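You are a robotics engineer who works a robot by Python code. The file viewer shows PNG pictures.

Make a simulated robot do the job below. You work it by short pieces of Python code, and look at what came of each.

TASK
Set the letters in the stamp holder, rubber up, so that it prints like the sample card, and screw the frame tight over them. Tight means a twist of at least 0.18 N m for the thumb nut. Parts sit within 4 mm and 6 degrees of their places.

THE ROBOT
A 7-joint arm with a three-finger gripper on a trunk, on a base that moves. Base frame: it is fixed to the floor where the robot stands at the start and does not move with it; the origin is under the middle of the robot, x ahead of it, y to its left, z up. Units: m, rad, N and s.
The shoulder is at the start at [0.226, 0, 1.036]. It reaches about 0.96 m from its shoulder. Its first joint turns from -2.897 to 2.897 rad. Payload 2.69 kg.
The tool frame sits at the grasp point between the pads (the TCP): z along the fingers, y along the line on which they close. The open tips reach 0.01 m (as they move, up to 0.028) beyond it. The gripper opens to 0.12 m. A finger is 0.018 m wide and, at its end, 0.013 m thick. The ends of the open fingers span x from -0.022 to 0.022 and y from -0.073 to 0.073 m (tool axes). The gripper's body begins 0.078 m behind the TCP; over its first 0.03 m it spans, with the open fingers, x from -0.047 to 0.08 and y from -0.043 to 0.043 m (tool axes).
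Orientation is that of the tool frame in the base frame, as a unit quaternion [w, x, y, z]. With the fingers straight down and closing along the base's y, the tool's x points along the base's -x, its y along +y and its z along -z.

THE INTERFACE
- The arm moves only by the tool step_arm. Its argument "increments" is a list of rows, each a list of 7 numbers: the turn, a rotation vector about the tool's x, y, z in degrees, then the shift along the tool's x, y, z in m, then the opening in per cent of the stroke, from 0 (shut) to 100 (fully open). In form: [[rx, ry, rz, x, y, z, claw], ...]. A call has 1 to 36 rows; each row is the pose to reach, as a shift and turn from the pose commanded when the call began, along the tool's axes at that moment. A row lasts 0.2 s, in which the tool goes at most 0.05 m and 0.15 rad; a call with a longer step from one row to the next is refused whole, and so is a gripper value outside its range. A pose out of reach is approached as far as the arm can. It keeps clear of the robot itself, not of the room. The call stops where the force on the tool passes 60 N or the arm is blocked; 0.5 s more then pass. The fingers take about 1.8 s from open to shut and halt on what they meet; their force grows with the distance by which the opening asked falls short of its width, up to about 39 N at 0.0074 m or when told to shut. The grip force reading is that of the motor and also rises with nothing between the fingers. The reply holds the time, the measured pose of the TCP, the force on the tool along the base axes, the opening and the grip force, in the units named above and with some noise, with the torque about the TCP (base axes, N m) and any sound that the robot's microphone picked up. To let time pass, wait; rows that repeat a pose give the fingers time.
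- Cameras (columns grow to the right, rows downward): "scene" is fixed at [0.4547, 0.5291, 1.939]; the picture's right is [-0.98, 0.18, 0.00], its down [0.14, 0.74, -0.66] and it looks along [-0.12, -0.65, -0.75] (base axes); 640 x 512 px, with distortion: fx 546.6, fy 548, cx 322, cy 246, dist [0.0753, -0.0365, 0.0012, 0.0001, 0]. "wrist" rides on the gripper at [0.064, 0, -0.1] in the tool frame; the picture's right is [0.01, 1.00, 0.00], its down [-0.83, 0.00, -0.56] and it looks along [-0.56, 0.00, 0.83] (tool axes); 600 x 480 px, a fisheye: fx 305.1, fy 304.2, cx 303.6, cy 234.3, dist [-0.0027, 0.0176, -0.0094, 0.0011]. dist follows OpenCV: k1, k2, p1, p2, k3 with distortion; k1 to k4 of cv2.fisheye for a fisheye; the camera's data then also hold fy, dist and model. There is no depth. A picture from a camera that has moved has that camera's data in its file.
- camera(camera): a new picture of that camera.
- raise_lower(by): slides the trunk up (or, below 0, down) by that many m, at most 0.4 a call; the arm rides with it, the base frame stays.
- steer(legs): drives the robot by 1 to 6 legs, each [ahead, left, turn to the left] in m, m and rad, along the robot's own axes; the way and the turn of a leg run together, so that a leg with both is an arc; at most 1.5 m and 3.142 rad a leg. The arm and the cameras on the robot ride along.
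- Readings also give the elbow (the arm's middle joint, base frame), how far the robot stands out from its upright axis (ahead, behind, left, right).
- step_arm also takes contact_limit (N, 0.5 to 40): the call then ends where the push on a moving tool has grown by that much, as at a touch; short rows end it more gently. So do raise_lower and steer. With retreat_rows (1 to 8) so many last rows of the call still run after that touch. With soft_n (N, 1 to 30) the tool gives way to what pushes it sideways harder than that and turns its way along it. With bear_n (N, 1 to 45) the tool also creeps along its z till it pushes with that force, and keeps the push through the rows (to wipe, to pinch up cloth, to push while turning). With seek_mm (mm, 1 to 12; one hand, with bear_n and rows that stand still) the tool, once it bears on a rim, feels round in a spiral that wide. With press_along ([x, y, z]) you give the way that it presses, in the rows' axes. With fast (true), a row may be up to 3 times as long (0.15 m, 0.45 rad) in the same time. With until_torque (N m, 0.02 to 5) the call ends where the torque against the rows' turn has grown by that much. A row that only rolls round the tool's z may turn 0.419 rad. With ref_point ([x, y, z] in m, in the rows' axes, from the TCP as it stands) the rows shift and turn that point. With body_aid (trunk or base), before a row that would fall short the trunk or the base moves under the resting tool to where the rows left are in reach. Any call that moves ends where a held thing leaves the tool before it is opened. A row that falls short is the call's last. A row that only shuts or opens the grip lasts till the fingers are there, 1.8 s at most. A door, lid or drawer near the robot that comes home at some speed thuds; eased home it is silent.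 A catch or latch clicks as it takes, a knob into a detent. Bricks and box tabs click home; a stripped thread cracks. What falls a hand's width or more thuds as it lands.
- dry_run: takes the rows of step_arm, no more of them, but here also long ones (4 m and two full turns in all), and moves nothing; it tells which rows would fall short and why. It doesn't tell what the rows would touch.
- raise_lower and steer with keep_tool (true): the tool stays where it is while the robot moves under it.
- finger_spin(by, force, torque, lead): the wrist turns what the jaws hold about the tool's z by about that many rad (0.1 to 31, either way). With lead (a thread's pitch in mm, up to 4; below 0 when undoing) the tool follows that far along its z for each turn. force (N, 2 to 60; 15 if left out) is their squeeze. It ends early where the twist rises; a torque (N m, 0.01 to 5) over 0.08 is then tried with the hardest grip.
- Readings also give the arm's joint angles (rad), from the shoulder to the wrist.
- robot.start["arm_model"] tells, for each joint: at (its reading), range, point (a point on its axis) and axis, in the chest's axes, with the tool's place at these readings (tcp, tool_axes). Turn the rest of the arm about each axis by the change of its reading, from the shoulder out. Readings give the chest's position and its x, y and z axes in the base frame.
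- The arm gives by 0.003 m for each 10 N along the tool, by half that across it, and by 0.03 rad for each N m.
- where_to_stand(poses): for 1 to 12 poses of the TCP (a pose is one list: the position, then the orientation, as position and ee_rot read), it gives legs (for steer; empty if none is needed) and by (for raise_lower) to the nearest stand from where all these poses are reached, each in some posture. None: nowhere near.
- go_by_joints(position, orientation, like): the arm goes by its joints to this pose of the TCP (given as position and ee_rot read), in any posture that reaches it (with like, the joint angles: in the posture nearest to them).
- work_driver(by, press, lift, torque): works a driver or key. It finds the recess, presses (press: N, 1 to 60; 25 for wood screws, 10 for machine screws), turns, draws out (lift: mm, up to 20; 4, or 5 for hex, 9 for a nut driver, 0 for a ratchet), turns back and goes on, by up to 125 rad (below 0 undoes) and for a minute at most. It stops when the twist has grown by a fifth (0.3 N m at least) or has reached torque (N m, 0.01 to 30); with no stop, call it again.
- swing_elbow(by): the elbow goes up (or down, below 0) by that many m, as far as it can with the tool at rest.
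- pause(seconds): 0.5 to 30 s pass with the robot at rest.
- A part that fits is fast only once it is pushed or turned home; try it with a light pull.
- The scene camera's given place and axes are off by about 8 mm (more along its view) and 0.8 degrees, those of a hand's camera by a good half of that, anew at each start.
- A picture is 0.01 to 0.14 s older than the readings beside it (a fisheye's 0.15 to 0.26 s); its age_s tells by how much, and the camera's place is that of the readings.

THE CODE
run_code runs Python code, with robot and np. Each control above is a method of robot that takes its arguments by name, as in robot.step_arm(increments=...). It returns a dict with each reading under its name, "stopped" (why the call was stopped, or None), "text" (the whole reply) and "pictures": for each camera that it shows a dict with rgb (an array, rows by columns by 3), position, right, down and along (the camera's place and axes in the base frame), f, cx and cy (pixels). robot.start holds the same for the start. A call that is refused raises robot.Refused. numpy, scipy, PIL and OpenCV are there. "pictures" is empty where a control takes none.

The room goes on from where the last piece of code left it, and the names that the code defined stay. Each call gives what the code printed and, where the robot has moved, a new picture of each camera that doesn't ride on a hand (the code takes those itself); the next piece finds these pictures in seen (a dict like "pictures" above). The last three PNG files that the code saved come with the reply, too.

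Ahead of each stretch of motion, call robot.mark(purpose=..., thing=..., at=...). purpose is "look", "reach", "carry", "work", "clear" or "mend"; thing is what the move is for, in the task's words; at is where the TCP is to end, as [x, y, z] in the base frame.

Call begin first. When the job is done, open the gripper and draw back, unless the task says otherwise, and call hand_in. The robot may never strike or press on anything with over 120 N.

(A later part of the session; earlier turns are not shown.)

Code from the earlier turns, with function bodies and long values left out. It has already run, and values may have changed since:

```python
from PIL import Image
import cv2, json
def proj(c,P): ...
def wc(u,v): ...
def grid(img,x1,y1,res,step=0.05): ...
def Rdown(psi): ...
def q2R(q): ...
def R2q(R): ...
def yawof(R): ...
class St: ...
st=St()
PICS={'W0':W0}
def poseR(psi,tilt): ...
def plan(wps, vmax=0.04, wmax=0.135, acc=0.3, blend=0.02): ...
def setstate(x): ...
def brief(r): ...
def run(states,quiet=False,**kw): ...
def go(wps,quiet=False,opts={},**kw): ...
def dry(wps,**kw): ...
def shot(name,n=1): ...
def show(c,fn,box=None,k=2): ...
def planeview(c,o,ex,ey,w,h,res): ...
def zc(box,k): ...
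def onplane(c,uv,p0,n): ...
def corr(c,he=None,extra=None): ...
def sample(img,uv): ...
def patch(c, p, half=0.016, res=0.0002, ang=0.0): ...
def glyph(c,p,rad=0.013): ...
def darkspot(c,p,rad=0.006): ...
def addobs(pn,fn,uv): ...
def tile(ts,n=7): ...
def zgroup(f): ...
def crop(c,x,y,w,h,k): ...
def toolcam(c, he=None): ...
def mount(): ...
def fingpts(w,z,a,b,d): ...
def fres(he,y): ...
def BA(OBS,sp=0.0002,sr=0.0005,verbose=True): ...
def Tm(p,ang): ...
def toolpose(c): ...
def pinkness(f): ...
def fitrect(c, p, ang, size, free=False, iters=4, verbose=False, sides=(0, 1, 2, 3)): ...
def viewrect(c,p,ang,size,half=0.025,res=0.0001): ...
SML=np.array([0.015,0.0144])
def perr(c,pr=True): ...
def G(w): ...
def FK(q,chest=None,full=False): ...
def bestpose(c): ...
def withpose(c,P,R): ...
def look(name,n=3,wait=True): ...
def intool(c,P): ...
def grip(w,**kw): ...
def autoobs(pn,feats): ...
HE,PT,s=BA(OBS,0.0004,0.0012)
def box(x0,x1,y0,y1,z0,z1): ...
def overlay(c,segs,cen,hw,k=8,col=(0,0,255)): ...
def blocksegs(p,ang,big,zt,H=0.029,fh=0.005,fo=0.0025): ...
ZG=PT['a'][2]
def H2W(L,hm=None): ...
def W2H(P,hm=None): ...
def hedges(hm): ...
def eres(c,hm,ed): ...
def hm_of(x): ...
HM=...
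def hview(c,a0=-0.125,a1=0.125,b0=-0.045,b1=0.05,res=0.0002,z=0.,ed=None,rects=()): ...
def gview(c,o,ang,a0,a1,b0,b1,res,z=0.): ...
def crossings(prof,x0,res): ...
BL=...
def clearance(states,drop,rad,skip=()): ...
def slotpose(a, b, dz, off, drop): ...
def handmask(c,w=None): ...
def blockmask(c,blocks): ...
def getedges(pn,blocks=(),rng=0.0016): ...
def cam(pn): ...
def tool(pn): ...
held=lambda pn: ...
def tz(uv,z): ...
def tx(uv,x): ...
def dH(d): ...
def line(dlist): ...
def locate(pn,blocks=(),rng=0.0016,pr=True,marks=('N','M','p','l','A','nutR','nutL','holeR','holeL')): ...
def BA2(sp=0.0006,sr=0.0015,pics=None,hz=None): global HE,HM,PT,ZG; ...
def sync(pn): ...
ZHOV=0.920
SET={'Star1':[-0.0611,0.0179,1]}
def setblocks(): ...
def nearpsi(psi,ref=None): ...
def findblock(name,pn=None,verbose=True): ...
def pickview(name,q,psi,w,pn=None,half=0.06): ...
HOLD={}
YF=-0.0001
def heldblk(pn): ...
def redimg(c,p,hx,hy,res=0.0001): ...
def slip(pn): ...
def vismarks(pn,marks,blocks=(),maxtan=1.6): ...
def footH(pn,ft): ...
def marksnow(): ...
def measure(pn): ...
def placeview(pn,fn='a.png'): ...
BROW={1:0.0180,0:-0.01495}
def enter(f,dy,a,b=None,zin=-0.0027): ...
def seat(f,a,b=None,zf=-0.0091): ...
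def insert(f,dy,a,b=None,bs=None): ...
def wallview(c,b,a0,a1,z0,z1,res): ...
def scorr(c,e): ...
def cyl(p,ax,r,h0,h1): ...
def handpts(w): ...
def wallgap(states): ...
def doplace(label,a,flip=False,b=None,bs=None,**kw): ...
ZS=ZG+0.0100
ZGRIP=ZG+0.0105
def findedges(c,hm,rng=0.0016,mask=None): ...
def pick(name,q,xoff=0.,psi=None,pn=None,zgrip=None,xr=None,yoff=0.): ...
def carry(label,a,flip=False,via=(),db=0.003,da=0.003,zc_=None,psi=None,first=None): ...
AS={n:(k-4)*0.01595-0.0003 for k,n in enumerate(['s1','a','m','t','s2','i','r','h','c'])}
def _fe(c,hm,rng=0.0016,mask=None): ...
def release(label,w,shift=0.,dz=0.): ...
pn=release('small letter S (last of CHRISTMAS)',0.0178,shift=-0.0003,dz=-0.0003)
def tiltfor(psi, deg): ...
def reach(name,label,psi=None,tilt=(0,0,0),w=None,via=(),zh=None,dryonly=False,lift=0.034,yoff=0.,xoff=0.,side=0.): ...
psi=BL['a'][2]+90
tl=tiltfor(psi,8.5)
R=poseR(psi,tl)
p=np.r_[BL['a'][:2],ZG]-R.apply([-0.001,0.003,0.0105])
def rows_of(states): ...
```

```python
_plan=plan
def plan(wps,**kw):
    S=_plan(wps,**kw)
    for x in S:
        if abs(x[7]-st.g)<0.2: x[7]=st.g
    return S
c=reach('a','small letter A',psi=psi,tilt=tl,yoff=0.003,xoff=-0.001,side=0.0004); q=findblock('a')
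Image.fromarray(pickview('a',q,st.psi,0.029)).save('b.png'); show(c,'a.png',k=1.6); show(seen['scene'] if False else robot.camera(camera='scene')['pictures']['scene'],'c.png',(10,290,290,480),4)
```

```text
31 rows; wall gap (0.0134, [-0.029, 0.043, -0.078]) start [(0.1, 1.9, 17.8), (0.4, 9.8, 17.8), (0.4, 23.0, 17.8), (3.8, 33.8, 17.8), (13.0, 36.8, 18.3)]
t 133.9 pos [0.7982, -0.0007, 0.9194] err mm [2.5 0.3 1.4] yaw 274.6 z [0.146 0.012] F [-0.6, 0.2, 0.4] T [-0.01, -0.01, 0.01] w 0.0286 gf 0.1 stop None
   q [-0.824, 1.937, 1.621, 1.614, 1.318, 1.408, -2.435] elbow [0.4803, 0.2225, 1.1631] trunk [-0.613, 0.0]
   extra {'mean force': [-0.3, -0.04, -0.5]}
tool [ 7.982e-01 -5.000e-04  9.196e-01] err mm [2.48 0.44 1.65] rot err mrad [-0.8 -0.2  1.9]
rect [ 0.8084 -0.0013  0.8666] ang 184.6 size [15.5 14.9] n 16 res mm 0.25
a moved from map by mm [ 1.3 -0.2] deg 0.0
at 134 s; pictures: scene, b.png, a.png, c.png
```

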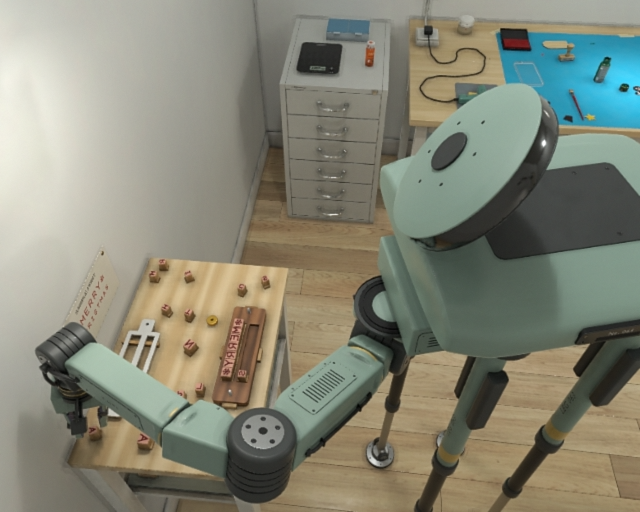

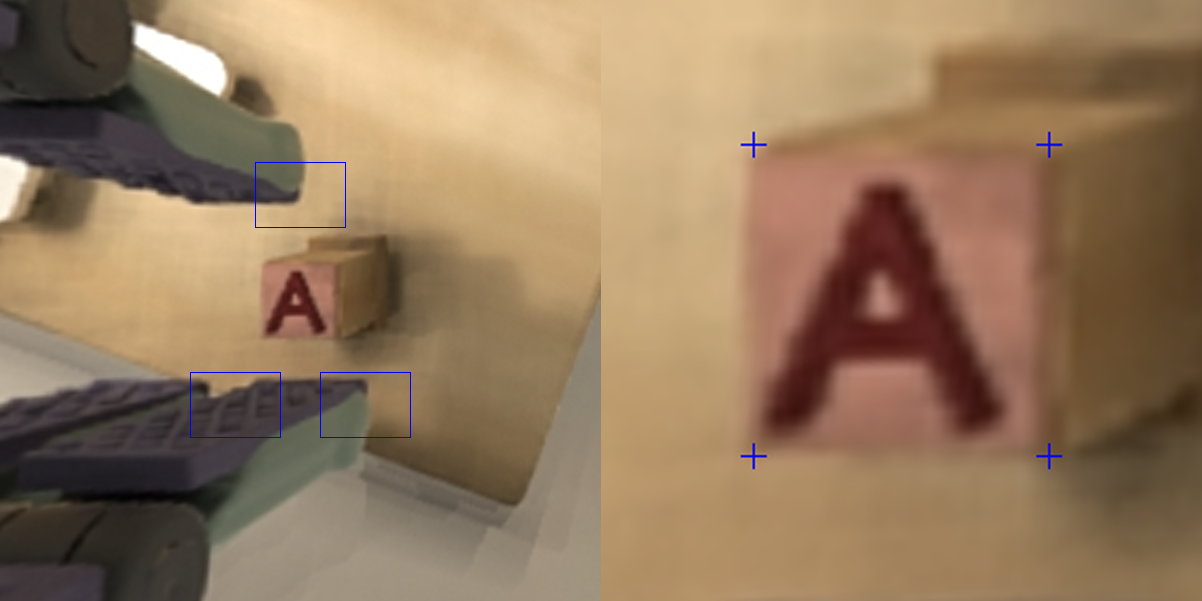

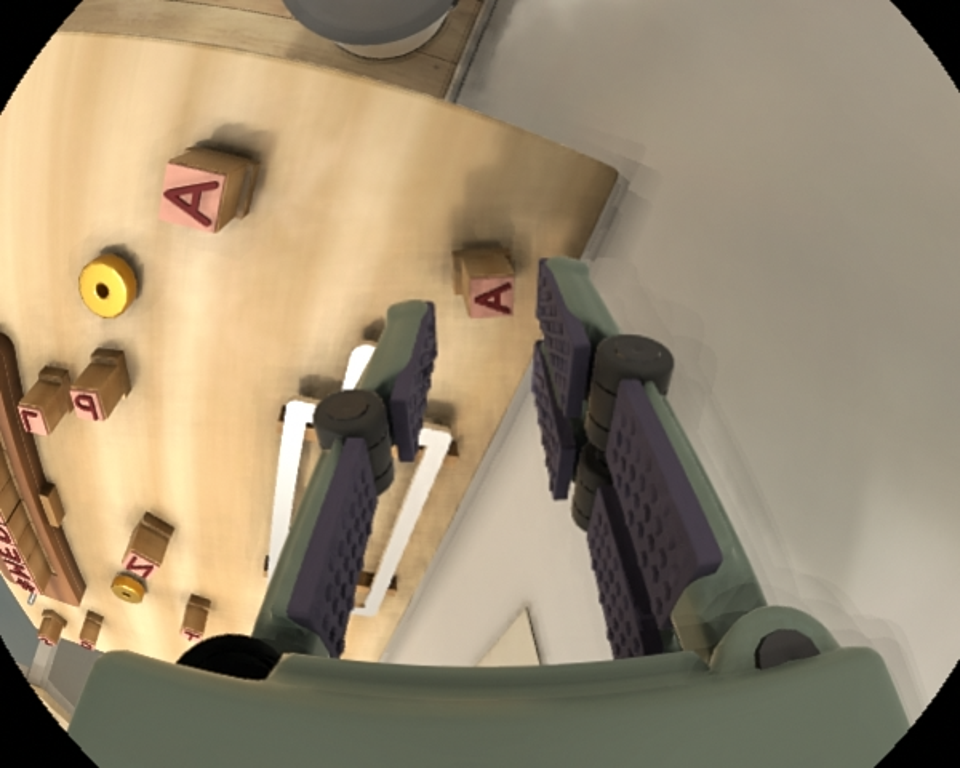

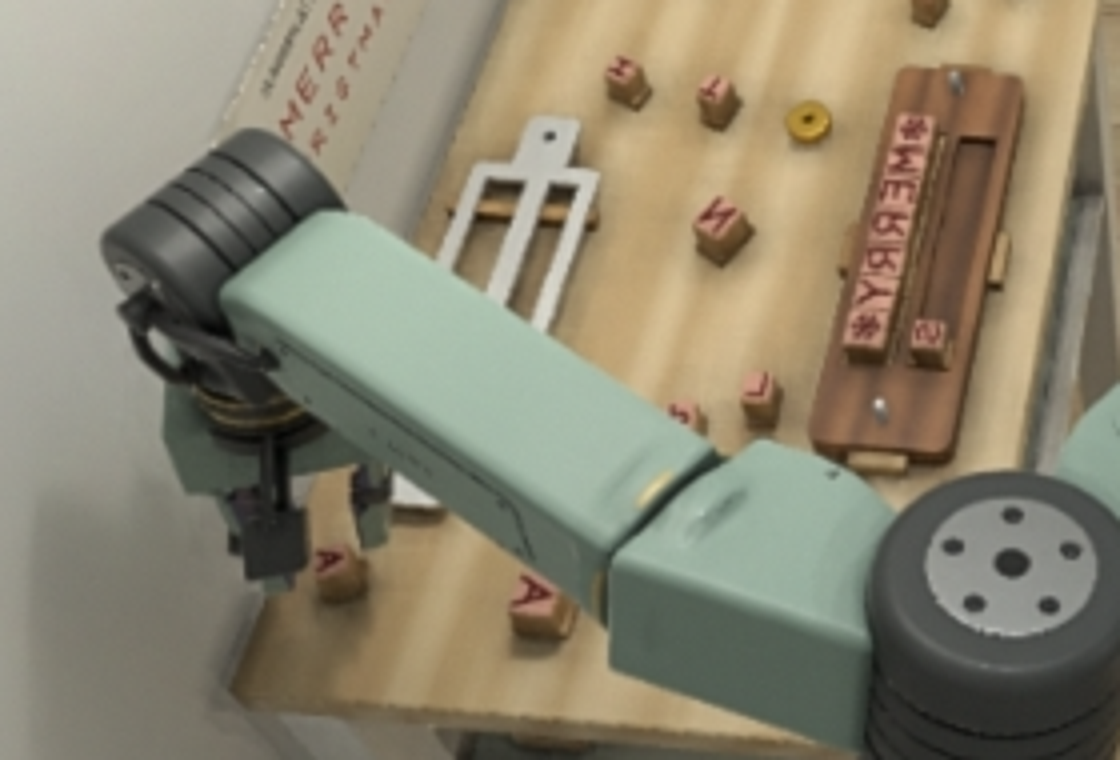

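```python
def pick_tilt(name,q,xoff,yoff,xr,psi=None):
    pn='h_'+name; tp,tR=tool(pn); sz=SML+0.0005
    psi=nearpsi(q[1]+90,st.psi) if psi is None else psi
    deg=np.degrees(np.linalg.norm(st.tilt)); tl=tiltfor(psi,deg); Rt=poseR(psi,tl); zg=0.0110
    tgt=np.r_[q[0][:2],ZG]-Rt.apply([xoff,yoff,zg]); cmd=st.p+(tgt-tp); ax=Rt.as_matrix()[:,2]
    S=plan([dict(p=cmd-ax*0.027,psi=psi,tilt=tl,v=0.012),dict(p=cmd,v=0.009)],acc=0.6); gap=wallgap([np.r_[x[:3]+tp-st.p,x[3:]] for x in S]); print('wall',gap); assert gap[0]>0.003
    run(S,quiet=True)
    for it in range(2):
        c=look('b_'+name); print('bottom F',st.last['mean force'])
        qq=fitrect(corr(c),q[0],q[1],sz,iters=5); L=intool(c,[*qq[0][:2],ZG]); print('block in tool',np.round(L*1e3,2))
        assert abs(L[1]-yoff)<0.004 and abs(L[0]-xoff)<0.005 and np.linalg.norm(st.last['mean force'])<2
        if xr[0]<L[0]<xr[1] or it==1: break
        d=Rt.apply([L[0]-xoff,0,0]); run(line([d*0.7,d]),quiet=True)
    r=grip(0.0132,quiet=True); c=look('c_'+name); brief(st.last)
    t=toolcam(c); z0=L[2]
    qa=fitrect(t,[L[0],0,z0+0.0019],90,sz,sides=(1,3),verbose=True); cp=t['position']
    z=(L[0]-cp[0])*(z0+0.0019-cp[2])/(qa[0][0]-cp[0])+cp[2]-0.0019
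    g=glyph(t,[L[0],0,z],0.0078)
    HOLD.update(name=name,big=0,z=z,x=L[0],g=g,q=qa); print('in hand: x %.2f z %.2f'%(L[0]*1e3,z*1e3),'glyph',np.round(g*1e3,2))
    return abs(st.last['gripper_width']-0.016)<0.0012 and st.last['gripper_force']>5
ok=pick_tilt('a',q,-0.0012,0.003,(-0.0023,-0.0002)); print(ok)
Image.fromarray(np.hstack([crop(PICS[k],255,150,100,120,6) for k in('b_a','c_a')])).save('a.png')
```

```text
wall (0.0059, [-0.029, 0.043, -0.078])
bottom F [0.12, 0.4, 0.3]
block in tool [-0.83  3.77 10.28]
t 137.6 pos [0.8027, -0.0013, 0.8782] err mm [ 1.5 -0.4  0.9] yaw 274.6 z [0.146 0.012] F [1.1, -0.2, 2.6] T [0.01, 0.01, -0.03] w 0.0161 gf 11.4 stop None
   q [-0.81, 1.888, 1.681, 1.625, 1.372, 1.353, -2.45] elbow [0.4879, 0.2255, 1.143] trunk [-0.613, 0.0]
   extra {'mean force': [0.61, 0.15, 2.65]}
rect [-0.0016 -0.      0.0122] ang 89.5 size [15.5 14.9] n 8 res mm 0.33
in hand: x -0.83 z 9.01 glyph [-1.19  1.26  9.01]
True
at 138 s; pictures: scene, a.png
```

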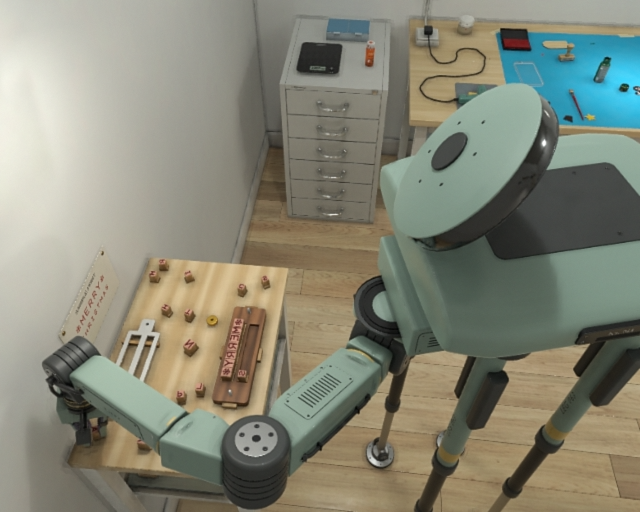

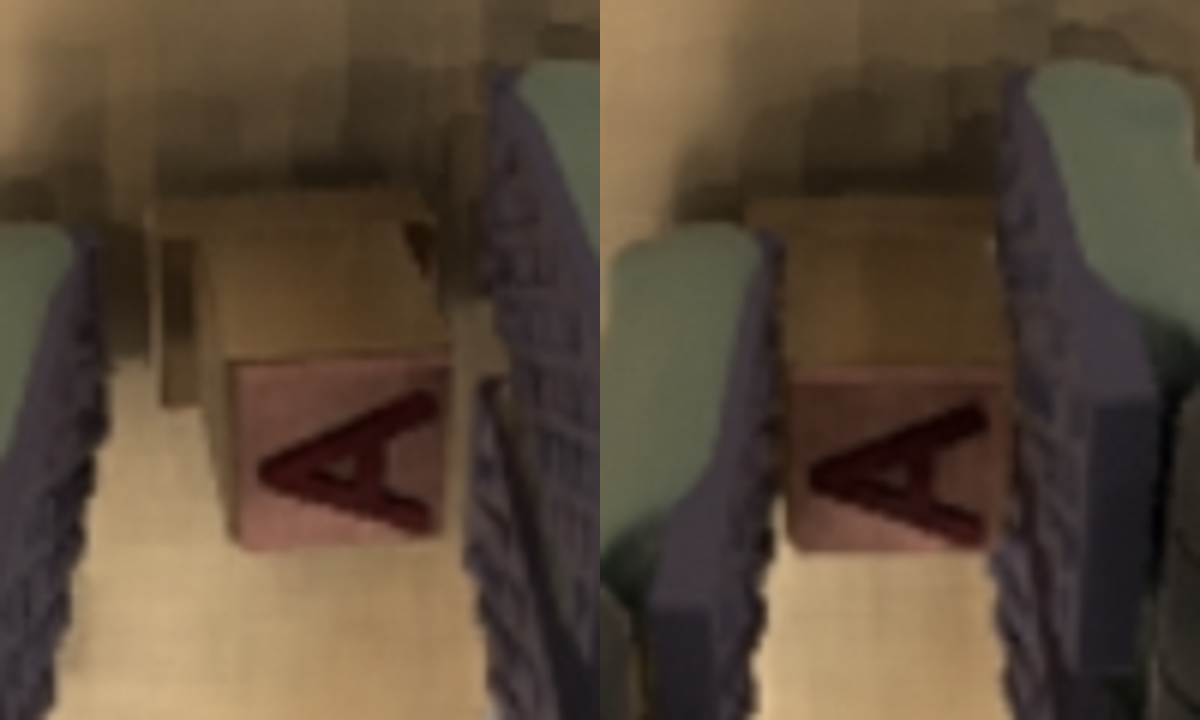

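```python
BROW[0]=-0.01485
def insert(f,dy,a,b=None,bs=None):
    f,dy=enter(f,dy,a,b); pn='e_'+HOLD['name']
    sl,_=slip(pn); F=np.array(st.last['mean force']); Fh=W2H(F+HM['o'])
    print('F holder',np.round(Fh,2))
    if np.linalg.norm(F)>1.6 or f[2]>-0.0015 or np.abs(sl).max()>0.00045:
        print('NOT ENTERED FREELY'); placeview(pn); return False,f,dy
    f,dy=seat(f,a,bs if bs is not None else b); pn='s_'+HOLD['name']; placeview(pn)
    sl,_=slip(pn)
    return (np.linalg.norm(st.last['mean force'])<7 and f[2]<-0.0074 and np.abs(sl).max()<0.0006),f,dy
f,dy=carry('small letter A',AS['a']); placeview('p_a')
```

```text
34 rows; clearance (0.0216, 'p') wall (0.009, [-0.029, 0.043, -0.078]) end [[2.5, 3.4, 30.9], [4.2, -1.1, 24.8], [2.5, -1.1, 15.0], [1.0, -0.5, 6.8], [0.3, -0.1, 1.7]]
t 145.2 pos [0.503, -0.08, 0.8977] err mm [ 2.6 -1.5 -0.5] yaw 73.9 z [0.004 0.001] F [0.1, 0.0, 1.4] T [0.02, 0.02, 0.01] w 0.0161 gf 10.8 stop None
   q [-0.99, 1.723, 1.265, 2.471, 1.239, 1.637, 0.337] elbow [0.4503, 0.277, 1.099] trunk [-0.613, 0.0]
   extra {'mean force': [-0.13, -0.14, -0.11]}
tool [ 0.5026 -0.0789  0.8981] err mm [ 2.17 -0.41 -0.06] rot err mrad [-0.4 -2.6  0.7]
locate [-1.09  0.35 -0.26 -0.03 -4.01  0.24] n {4: 18, 5: 17, 8: 8, 9: 9, 11: 6} med mm 0.123 ['N', 'p', 'l'] [-0.2   0.2  -0.72  0.05 -1.26  0.67]
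slip mm [-0.1 -0.1] match 0.93
foot [-45.57 -16.38   2.06] dyaw 0.05
at 145 s; pictures: scene, a.png
```

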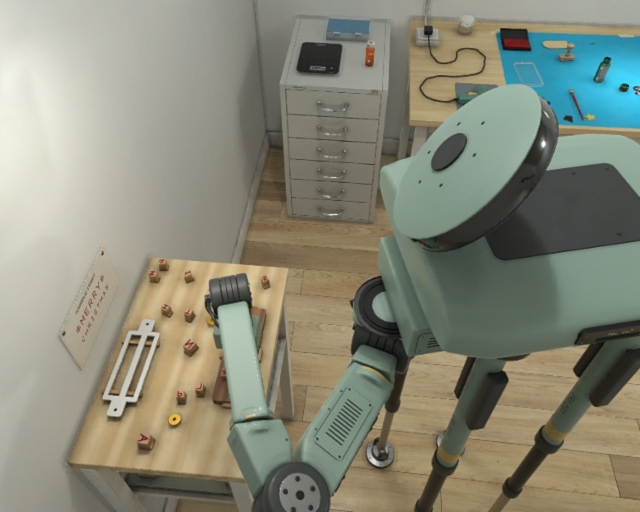

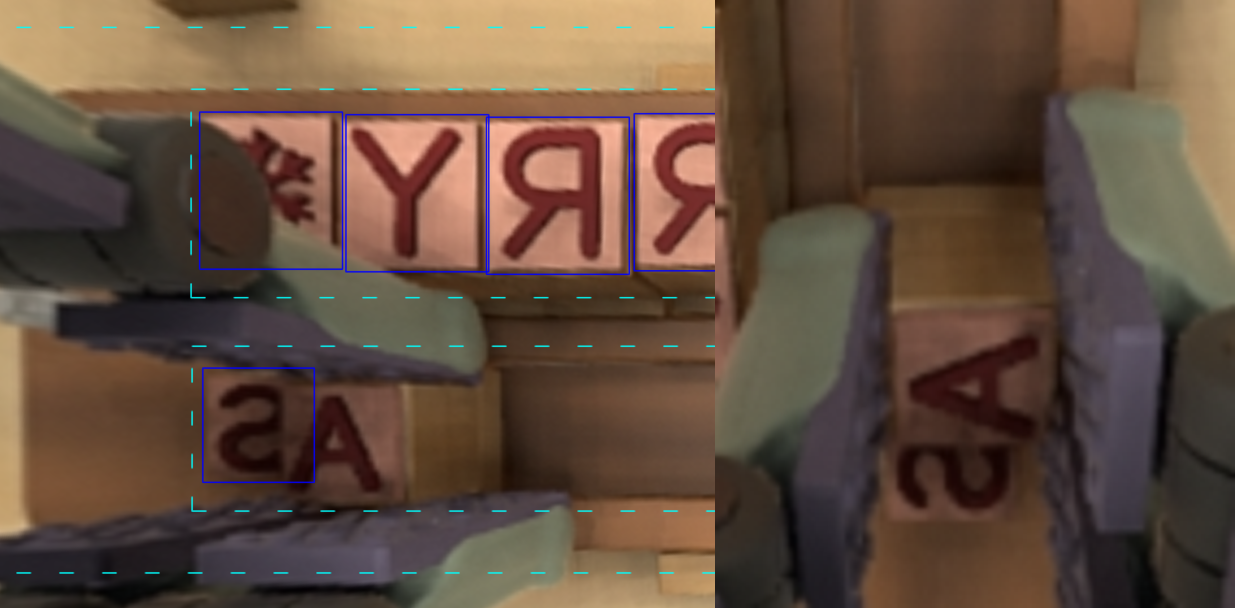

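```python
ok,f,dy=insert(f,0.,AS['a']-0.0002,b=-0.01485,bs=-0.0149); print(ok)
```

```text
enter F [-0.41, -0.33, -0.03] w 0.0161
locate [-0.57 -0.11 -0.3   0.14 -3.48  0.67] n {4: 19, 5: 17, 8: 7, 9: 11, 11: 6} med mm 0.144 ['N', 'l'] [-0.41 -0.02 -1.27  0.79]
slip mm [-0.1 -0.1] match 0.93
foot [-47.99 -15.38  -2.12] dyaw 0.08
F holder [ 0.43 -0.3  -0.03]
seat F [0.38, -0.03, 0.94] w 0.0161
locate [-0.24 -0.07 -0.49 -0.26 -3.32  0.35] n {4: 17, 5: 16, 8: 3, 9: 10, 11: 6} med mm 0.127 ['N', 'l'] [-0.3   0.04 -1.28  0.45]
slip mm [-0.1 -0.1] match 0.92
foot [-48.86 -15.01  -8.96] dyaw 0.06
True
at 149 s; pictures: scene, a.png
```

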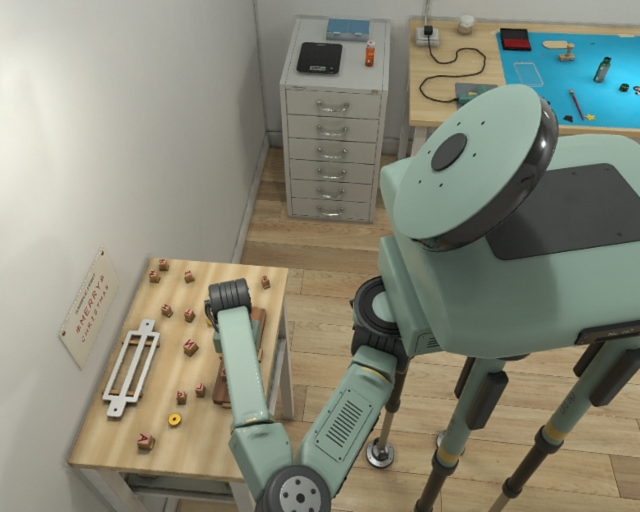

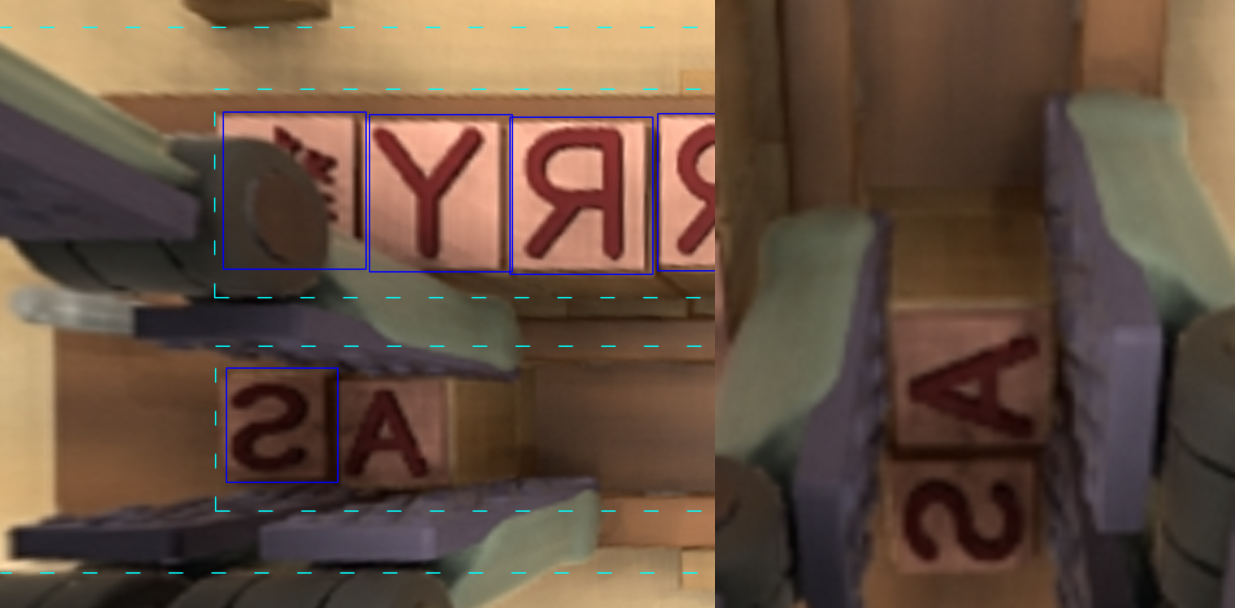

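```python
pn=release('small letter A',0.0178)
PT.pop('l',None)
psi=BL['m'][2]+90; tl=tiltfor(psi,6.5)
R=poseR(psi,tl); p=np.r_[BL['m'][:2],ZG]-R.apply([-0.001,-0.003,0.011]); print(wallgap([np.r_[p,psi,tl,G(0.029)]]))
c=reach('m','small letter M',psi=psi,tilt=tl,yoff=-0.003,xoff=-0.001); q=findblock('m')
Image.fromarray(pickview('m',q,st.psi,0.029)).save('b.png'); show(c,'a.png',k=1.6)
```

```text
released w 0.0177 gf 0.1 F [0.4, 0.5, 1.1]
set at [-48.44 -14.57  22.17] match 0.93 tool [-48.   -15.61  30.52]
(0.0074, [-0.029, -0.043, -0.078])
14 rows; wall gap (0.0126, [-0.029, -0.043, -0.078]) start [(0.0, 1.8, 17.8), (0.0, 9.4, 17.8), (0.0, 22.1, 17.8), (10.3, 33.1, 18.1), (40.7, 36.4, 19.1)]
t 153.6 pos [0.6925, -0.3768, 0.9193] err mm [ 1.  -1.4  1. ] yaw 70.4 z [ 0.105 -0.041] F [-0.2, 0.7, 0.6] T [0.0, 0.01, 0.03] w 0.0288 gf 0.0 stop None
   q [-0.047, 1.817, 1.538, 1.445, 1.429, 1.576, 0.51] elbow [0.5758, -0.0187, 1.1195] trunk [-0.613, 0.0]
   extra {'mean force': [-0.3, -0.26, -0.19]}
tool [ 0.6928 -0.377   0.9191] err mm [ 1.35 -1.63  0.79] rot err mrad [-2.2  0.5  0.5]
rect [ 0.6993 -0.3781  0.8666] ang -19.8 size [15.5 14.9] n 16 res mm 0.22
m moved from map by mm [-1.5 -0.6] deg -0.0
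at 154 s; pictures: scene, b.png, a.png
```

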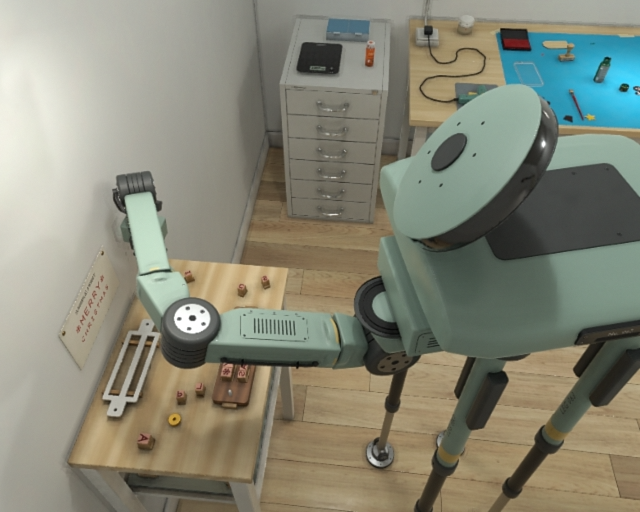

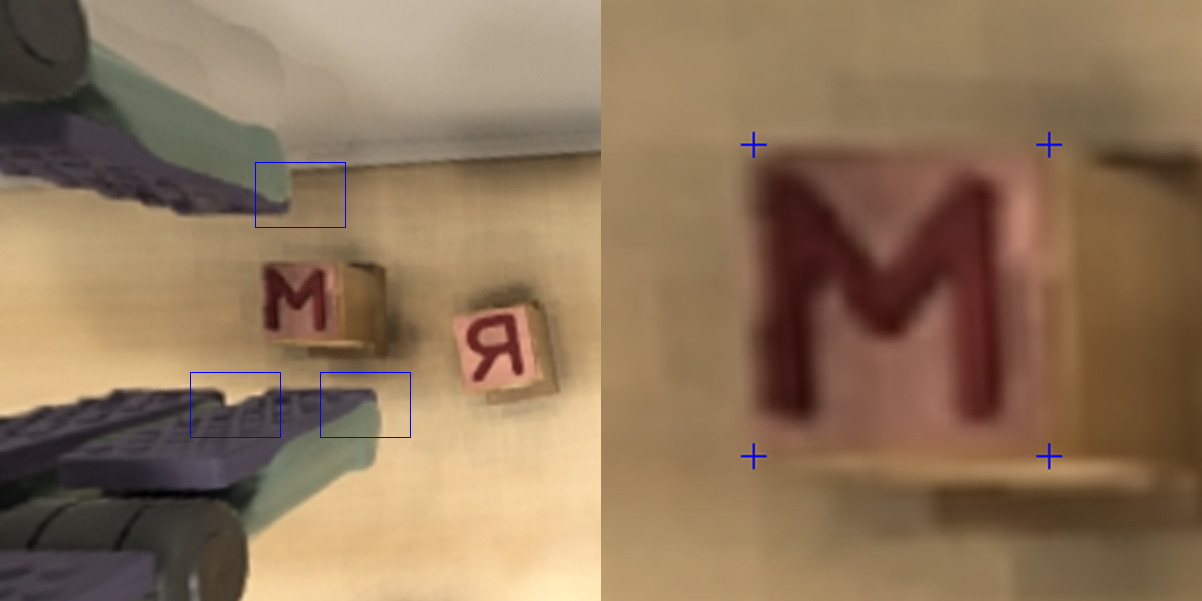

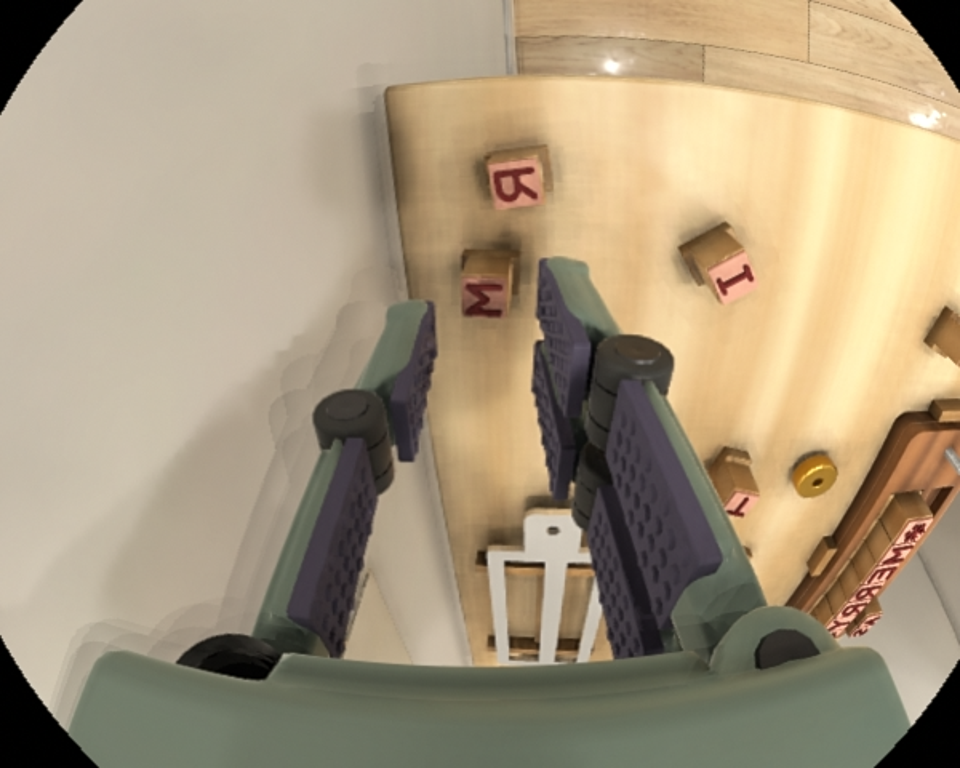

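```python
qq=findblock('r','h_m'); BL['r']=(qq[0][0],qq[0][1],qq[1],0)
ok=pick_tilt('m',q,-0.0012,-0.003,(-0.0023,-0.0002)); print(ok)
Image.fromarray(np.hstack([crop(PICS[k],255,150,100,120,6) for k in('b_m','c_m')])).save('b.png')
if ok:
    BIAS=np.array([0.0008,0,0.0003])
    f,dy=carry('small letter M',AS['m']); placeview('p_m')
```

```text
rect [ 0.6773 -0.4117  0.8666] ang -10.5 size [15.5 14.9] n 16 res mm 0.24
r moved from map by mm [-1.4 -0.9] deg 1.4
wall (0.0087, [-0.029, -0.043, -0.078])
bottom F [0.1, 0.03, -0.15]
block in tool [ 0.64 -2.87 12.02]
bottom F [-0.36, -0.01, 0.05]
block in tool [-1.42 -3.51 12.16]
t 157.8 pos [0.6934, -0.3769, 0.8793] err mm [0.5 1.  1. ] yaw 70.4 z [ 0.107 -0.042] F [1.3, 0.2, 1.9] T [0.02, -0.03, -0.01] w 0.0161 gf 11.5 stop None
   q [-0.051, 1.77, 1.583, 1.47, 1.471, 1.524, 0.494] elbow [0.5801, -0.0187, 1.1045] trunk [-0.613, 0.0]
   extra {'mean force': [0.85, 0.07, 2.11]}
rect [-0.0019 -0.      0.0141] ang 91.6 size [15.5 14.9] n 8 res mm 0.44
in hand: x -1.42 z 11.36 glyph [-1.47 -1.68 11.36]
True
17 rows; clearance (0.0113, 'r') wall (0.0112, [-0.029, -0.043, -0.078]) end [[15.4, 10.4, 30.1], [4.8, -0.8, 23.4], [2.3, -1.0, 13.9], [1.0, -0.5, 6.2], [0.2, -0.1, 1.6]]
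t 162.0 pos [0.4963, -0.0939, 0.9016] err mm [1.  0.5 1.1] yaw 73.6 z [ 0.004 -0.005] F [-0.9, 0.6, 0.8] T [-0.01, 0.02, 0.03] w 0.0161 gf 11.8 stop None
   q [-0.935, 1.721, 1.267, 2.475, 1.243, 1.634, 0.283] elbow [0.4643, 0.2638, 1.1053] trunk [-0.613, 0.0]
   extra {'mean force': [0.4, 0.35, -0.23]}
tool [ 0.4964 -0.0942  0.9011] err mm [1.16 0.15 0.61] rot err mrad [-2.5 -2.4 -2.8]
locate [-0.3   0.21 -1.1  -0.27 -1.26  0.22] n {4: 20, 5: 18, 8: 7, 9: 7} med mm 0.143 ['N'] [-0.61  0.1 ]
slip mm [-0.1  0. ] match 0.91
foot [-29.59 -17.5    1.81] dyaw -0.15
at 162 s; pictures: scene, b.png, a.png
```

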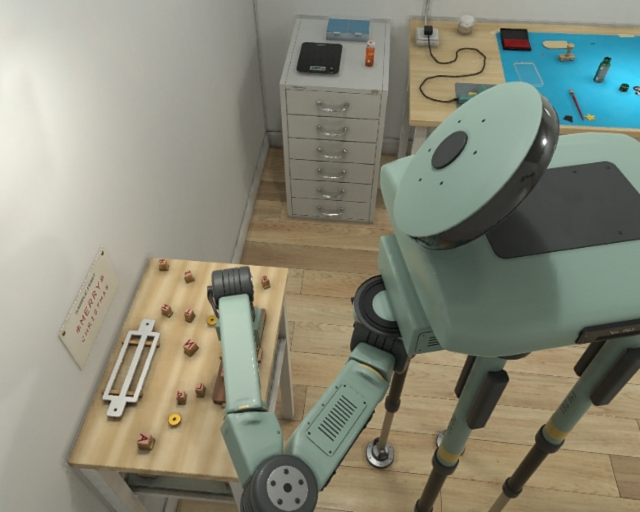

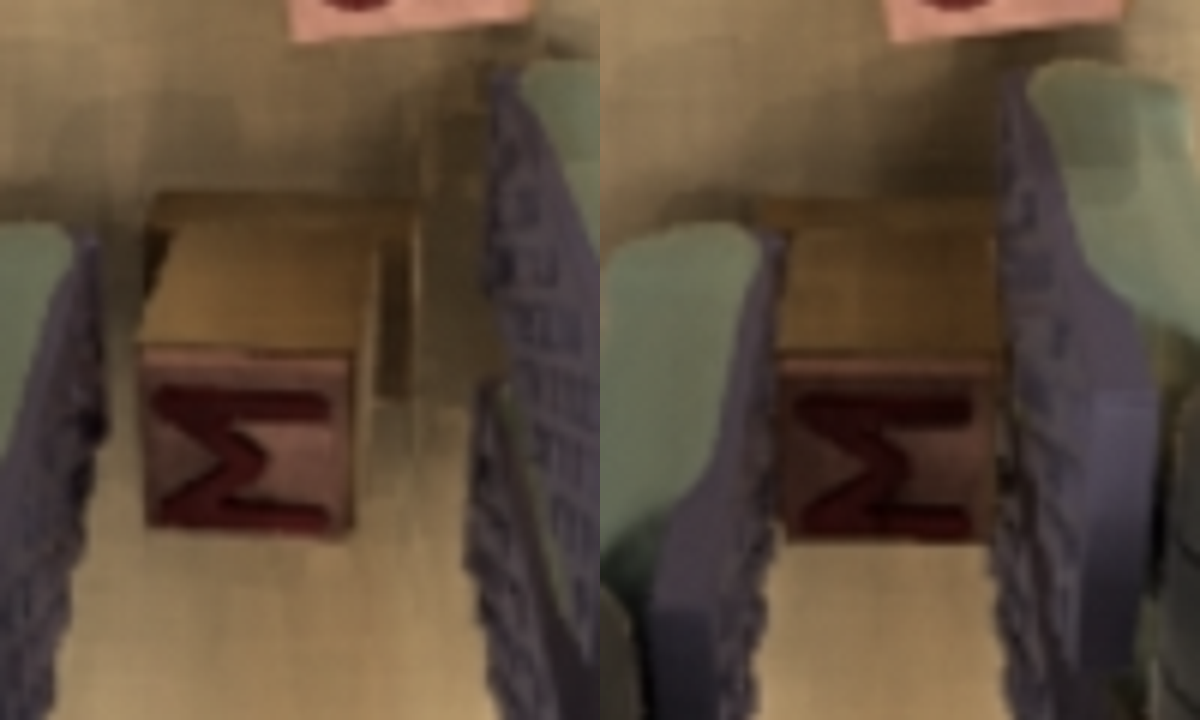

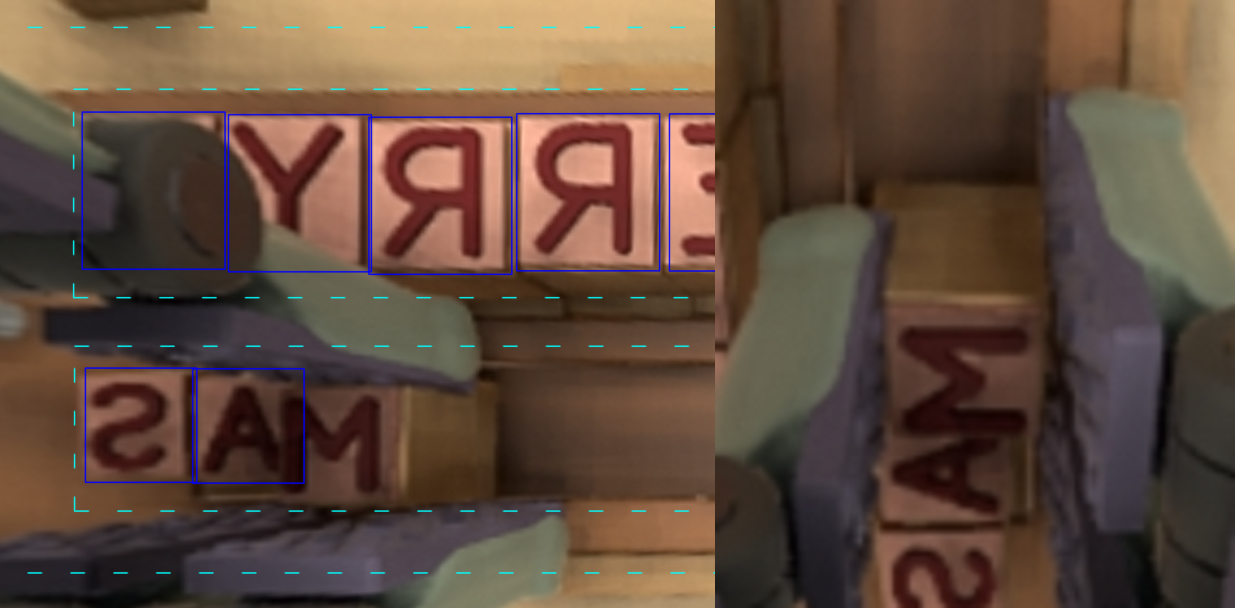

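```python
def faceview(pn,x,res=0.00008):
    Z,Yy=np.meshgrid(np.arange(0.047,0.004,-res*1.0),np.arange(-0.016,0.016,res),indexing='ij'); c=PICS[pn]
    uv=proj(toolcam(c),np.stack([np.full_like(Z,x),Yy,Z],-1)).astype(np.float32); im=cv2.remap(c['rgb'],uv[...,0],uv[...,1],cv2.INTER_CUBIC)
    im=np.clip((im/255.)**0.75*300,0,255).astype(np.uint8)
    for y in(-0.011,-0.008,0.008):
        for r0 in range(0,im.shape[0],40): cv2.line(im,(int(round((y+0.016)/res)),r0),(int(round((y+0.016)/res)),r0+8),(0,255,255),1)
    return im
Image.fromarray(np.hstack([faceview('p_s1',-0.00142+0.0077),faceview('p_a',-0.00083+0.0077),faceview('p_m',HOLD['x']+0.0077)])).save('a.png')
```

```text
at 162 s; pictures: a.png
```

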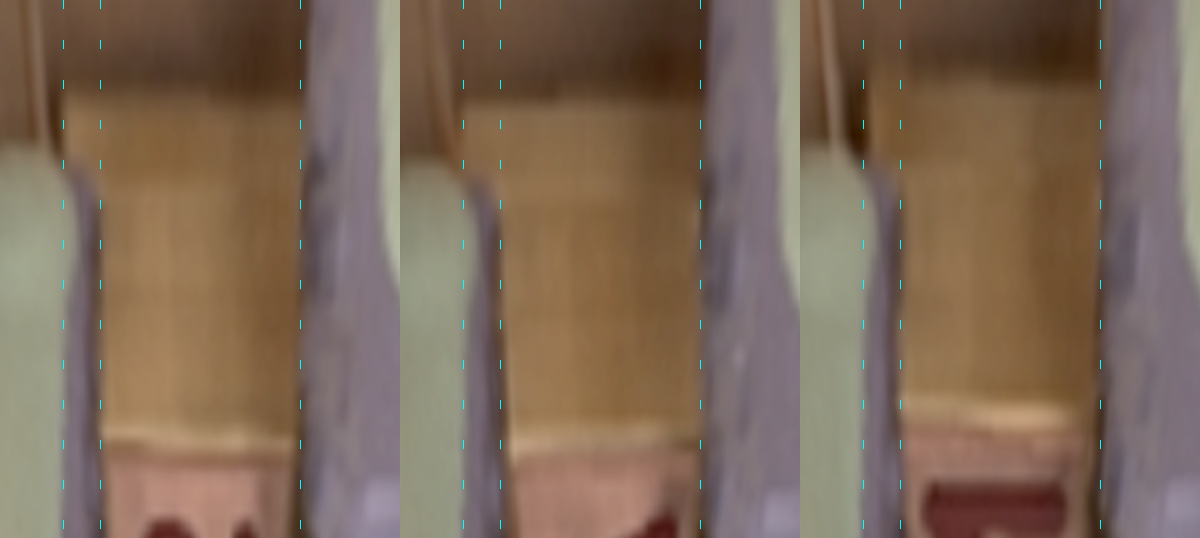

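```python
YF=0.0003
f,dy=measure('p_m')
ok,f,dy=insert(f,0.,AS['m']-0.0003,b=-0.0149,bs=-0.0150); print(ok)
```

```text
locate [-0.3   0.21 -1.1  -0.27 -1.26  0.22] n {4: 20, 5: 18, 8: 7, 9: 7} med mm 0.143 ['N'] [-0.61  0.1 ]
slip mm [-0.1  0. ] match 0.91
foot [-29.59 -17.9    1.81] dyaw -0.15
enter F [0.04, 0.03, 0.53] w 0.0161
locate [-0.72 -0.02 -0.28 -0.4  -1.44  0.09] n {4: 19, 5: 17, 8: 8, 9: 7} med mm 0.154 ['N'] [-0.57  0.06]
slip mm [-0.2  0. ] match 0.92
foot [-32.22 -14.75  -2.65] dyaw -0.16
F holder [-0.04  0.03  0.53]
seat F [1.22, -0.16, 0.44] w 0.0161
locate [-0.4   0.19 -1.11 -0.31 -1.58  0.06] n {4: 18, 5: 16, 8: 3, 9: 8} med mm 0.134 ['N'] [-0.52  0.09]
slip mm [-0.1  0.1] match 0.93
foot [-32.86 -15.23  -8.52] dyaw -0.16
True
at 166 s; pictures: scene, a.png
```

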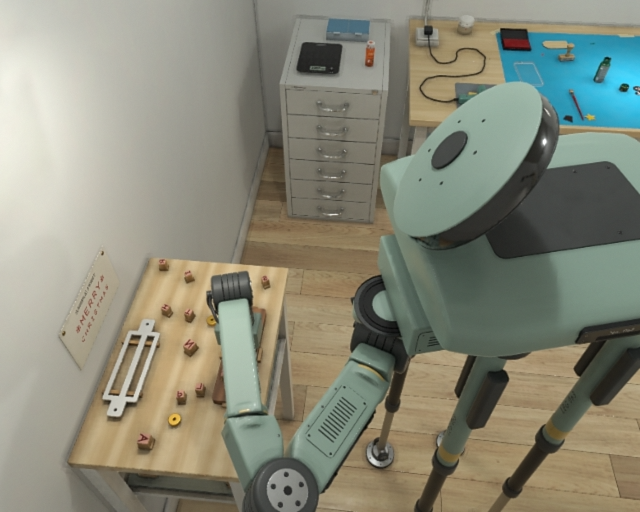

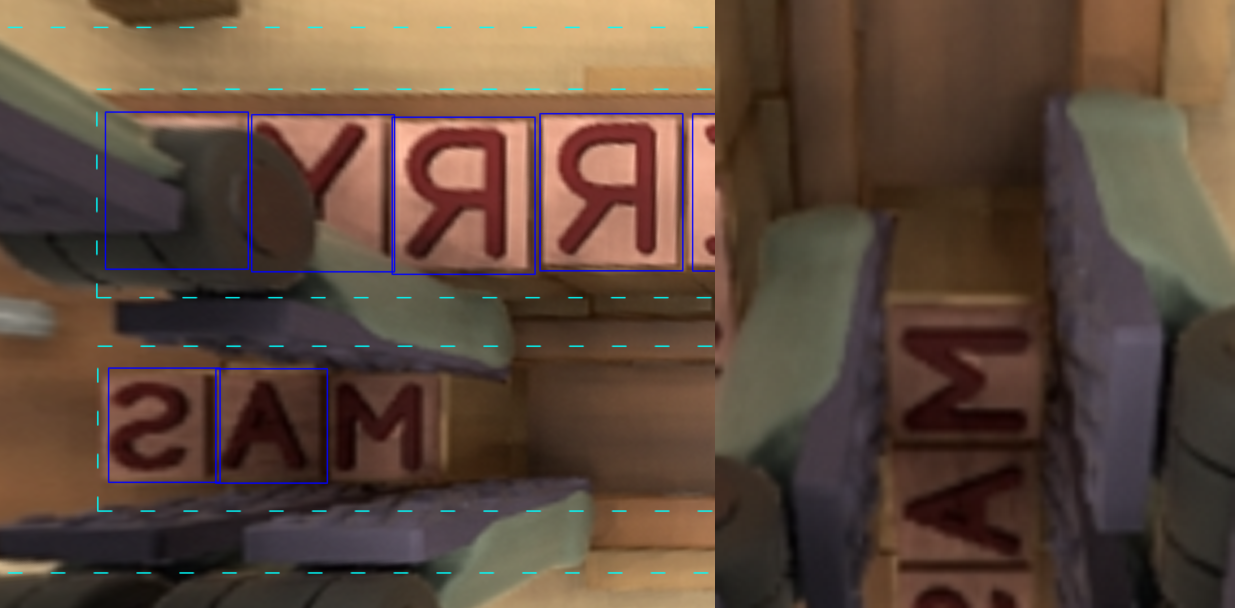

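```python
pn=release('small letter M',0.0178,dz=-0.0003); YF=-0.0001
c=reach('t','small letter T',xoff=-0.001); q=findblock('t')
Image.fromarray(pickview('t',q,st.psi,0.029)).save('b.png'); show(c,'a.png',k=1.6)
```

```text
released w 0.0178 gf 0.1 F [-0.4, 0.2, 0.1]
set at [-32.61 -15.85  22.16] match 0.93 tool [-30.4  -15.41  31.83]
15 rows; wall gap (0.0732, [0.081, -0.016, -0.09]) start [(0.0, 1.7, 17.8), (0.0, 8.7, 17.8), (0.0, 20.7, 17.8), (4.1, 32.1, 17.8), (18.0, 36.5, 18.8)]
t 170.5 pos [0.6185, -0.2468, 0.9209] err mm [1.1 0.3 1.9] yaw 146.5 z [-0.004 -0.001] F [-0.6, 0.2, 0.1] T [0.02, -0.03, 0.04] w 0.0283 gf 0.0 stop None
   q [-0.426, 1.911, 1.494, 1.885, 1.222, 1.536, -0.88] elbow [0.5493, 0.1106, 1.1575] trunk [-0.613, 0.0]
   extra {'mean force': [0.19, 0.31, -0.04]}
tool [ 0.6187 -0.2469  0.9219] err mm [1.34 0.22 2.87] rot err mrad [-0.8  1.8  4.1]
rect [ 0.6168 -0.2467  0.8666] ang 57.9 size [15.5 14.9] n 16 res mm 0.32
t moved from map by mm [-0.5 -0.2] deg 1.7
at 171 s; pictures: scene, b.png, a.png
```

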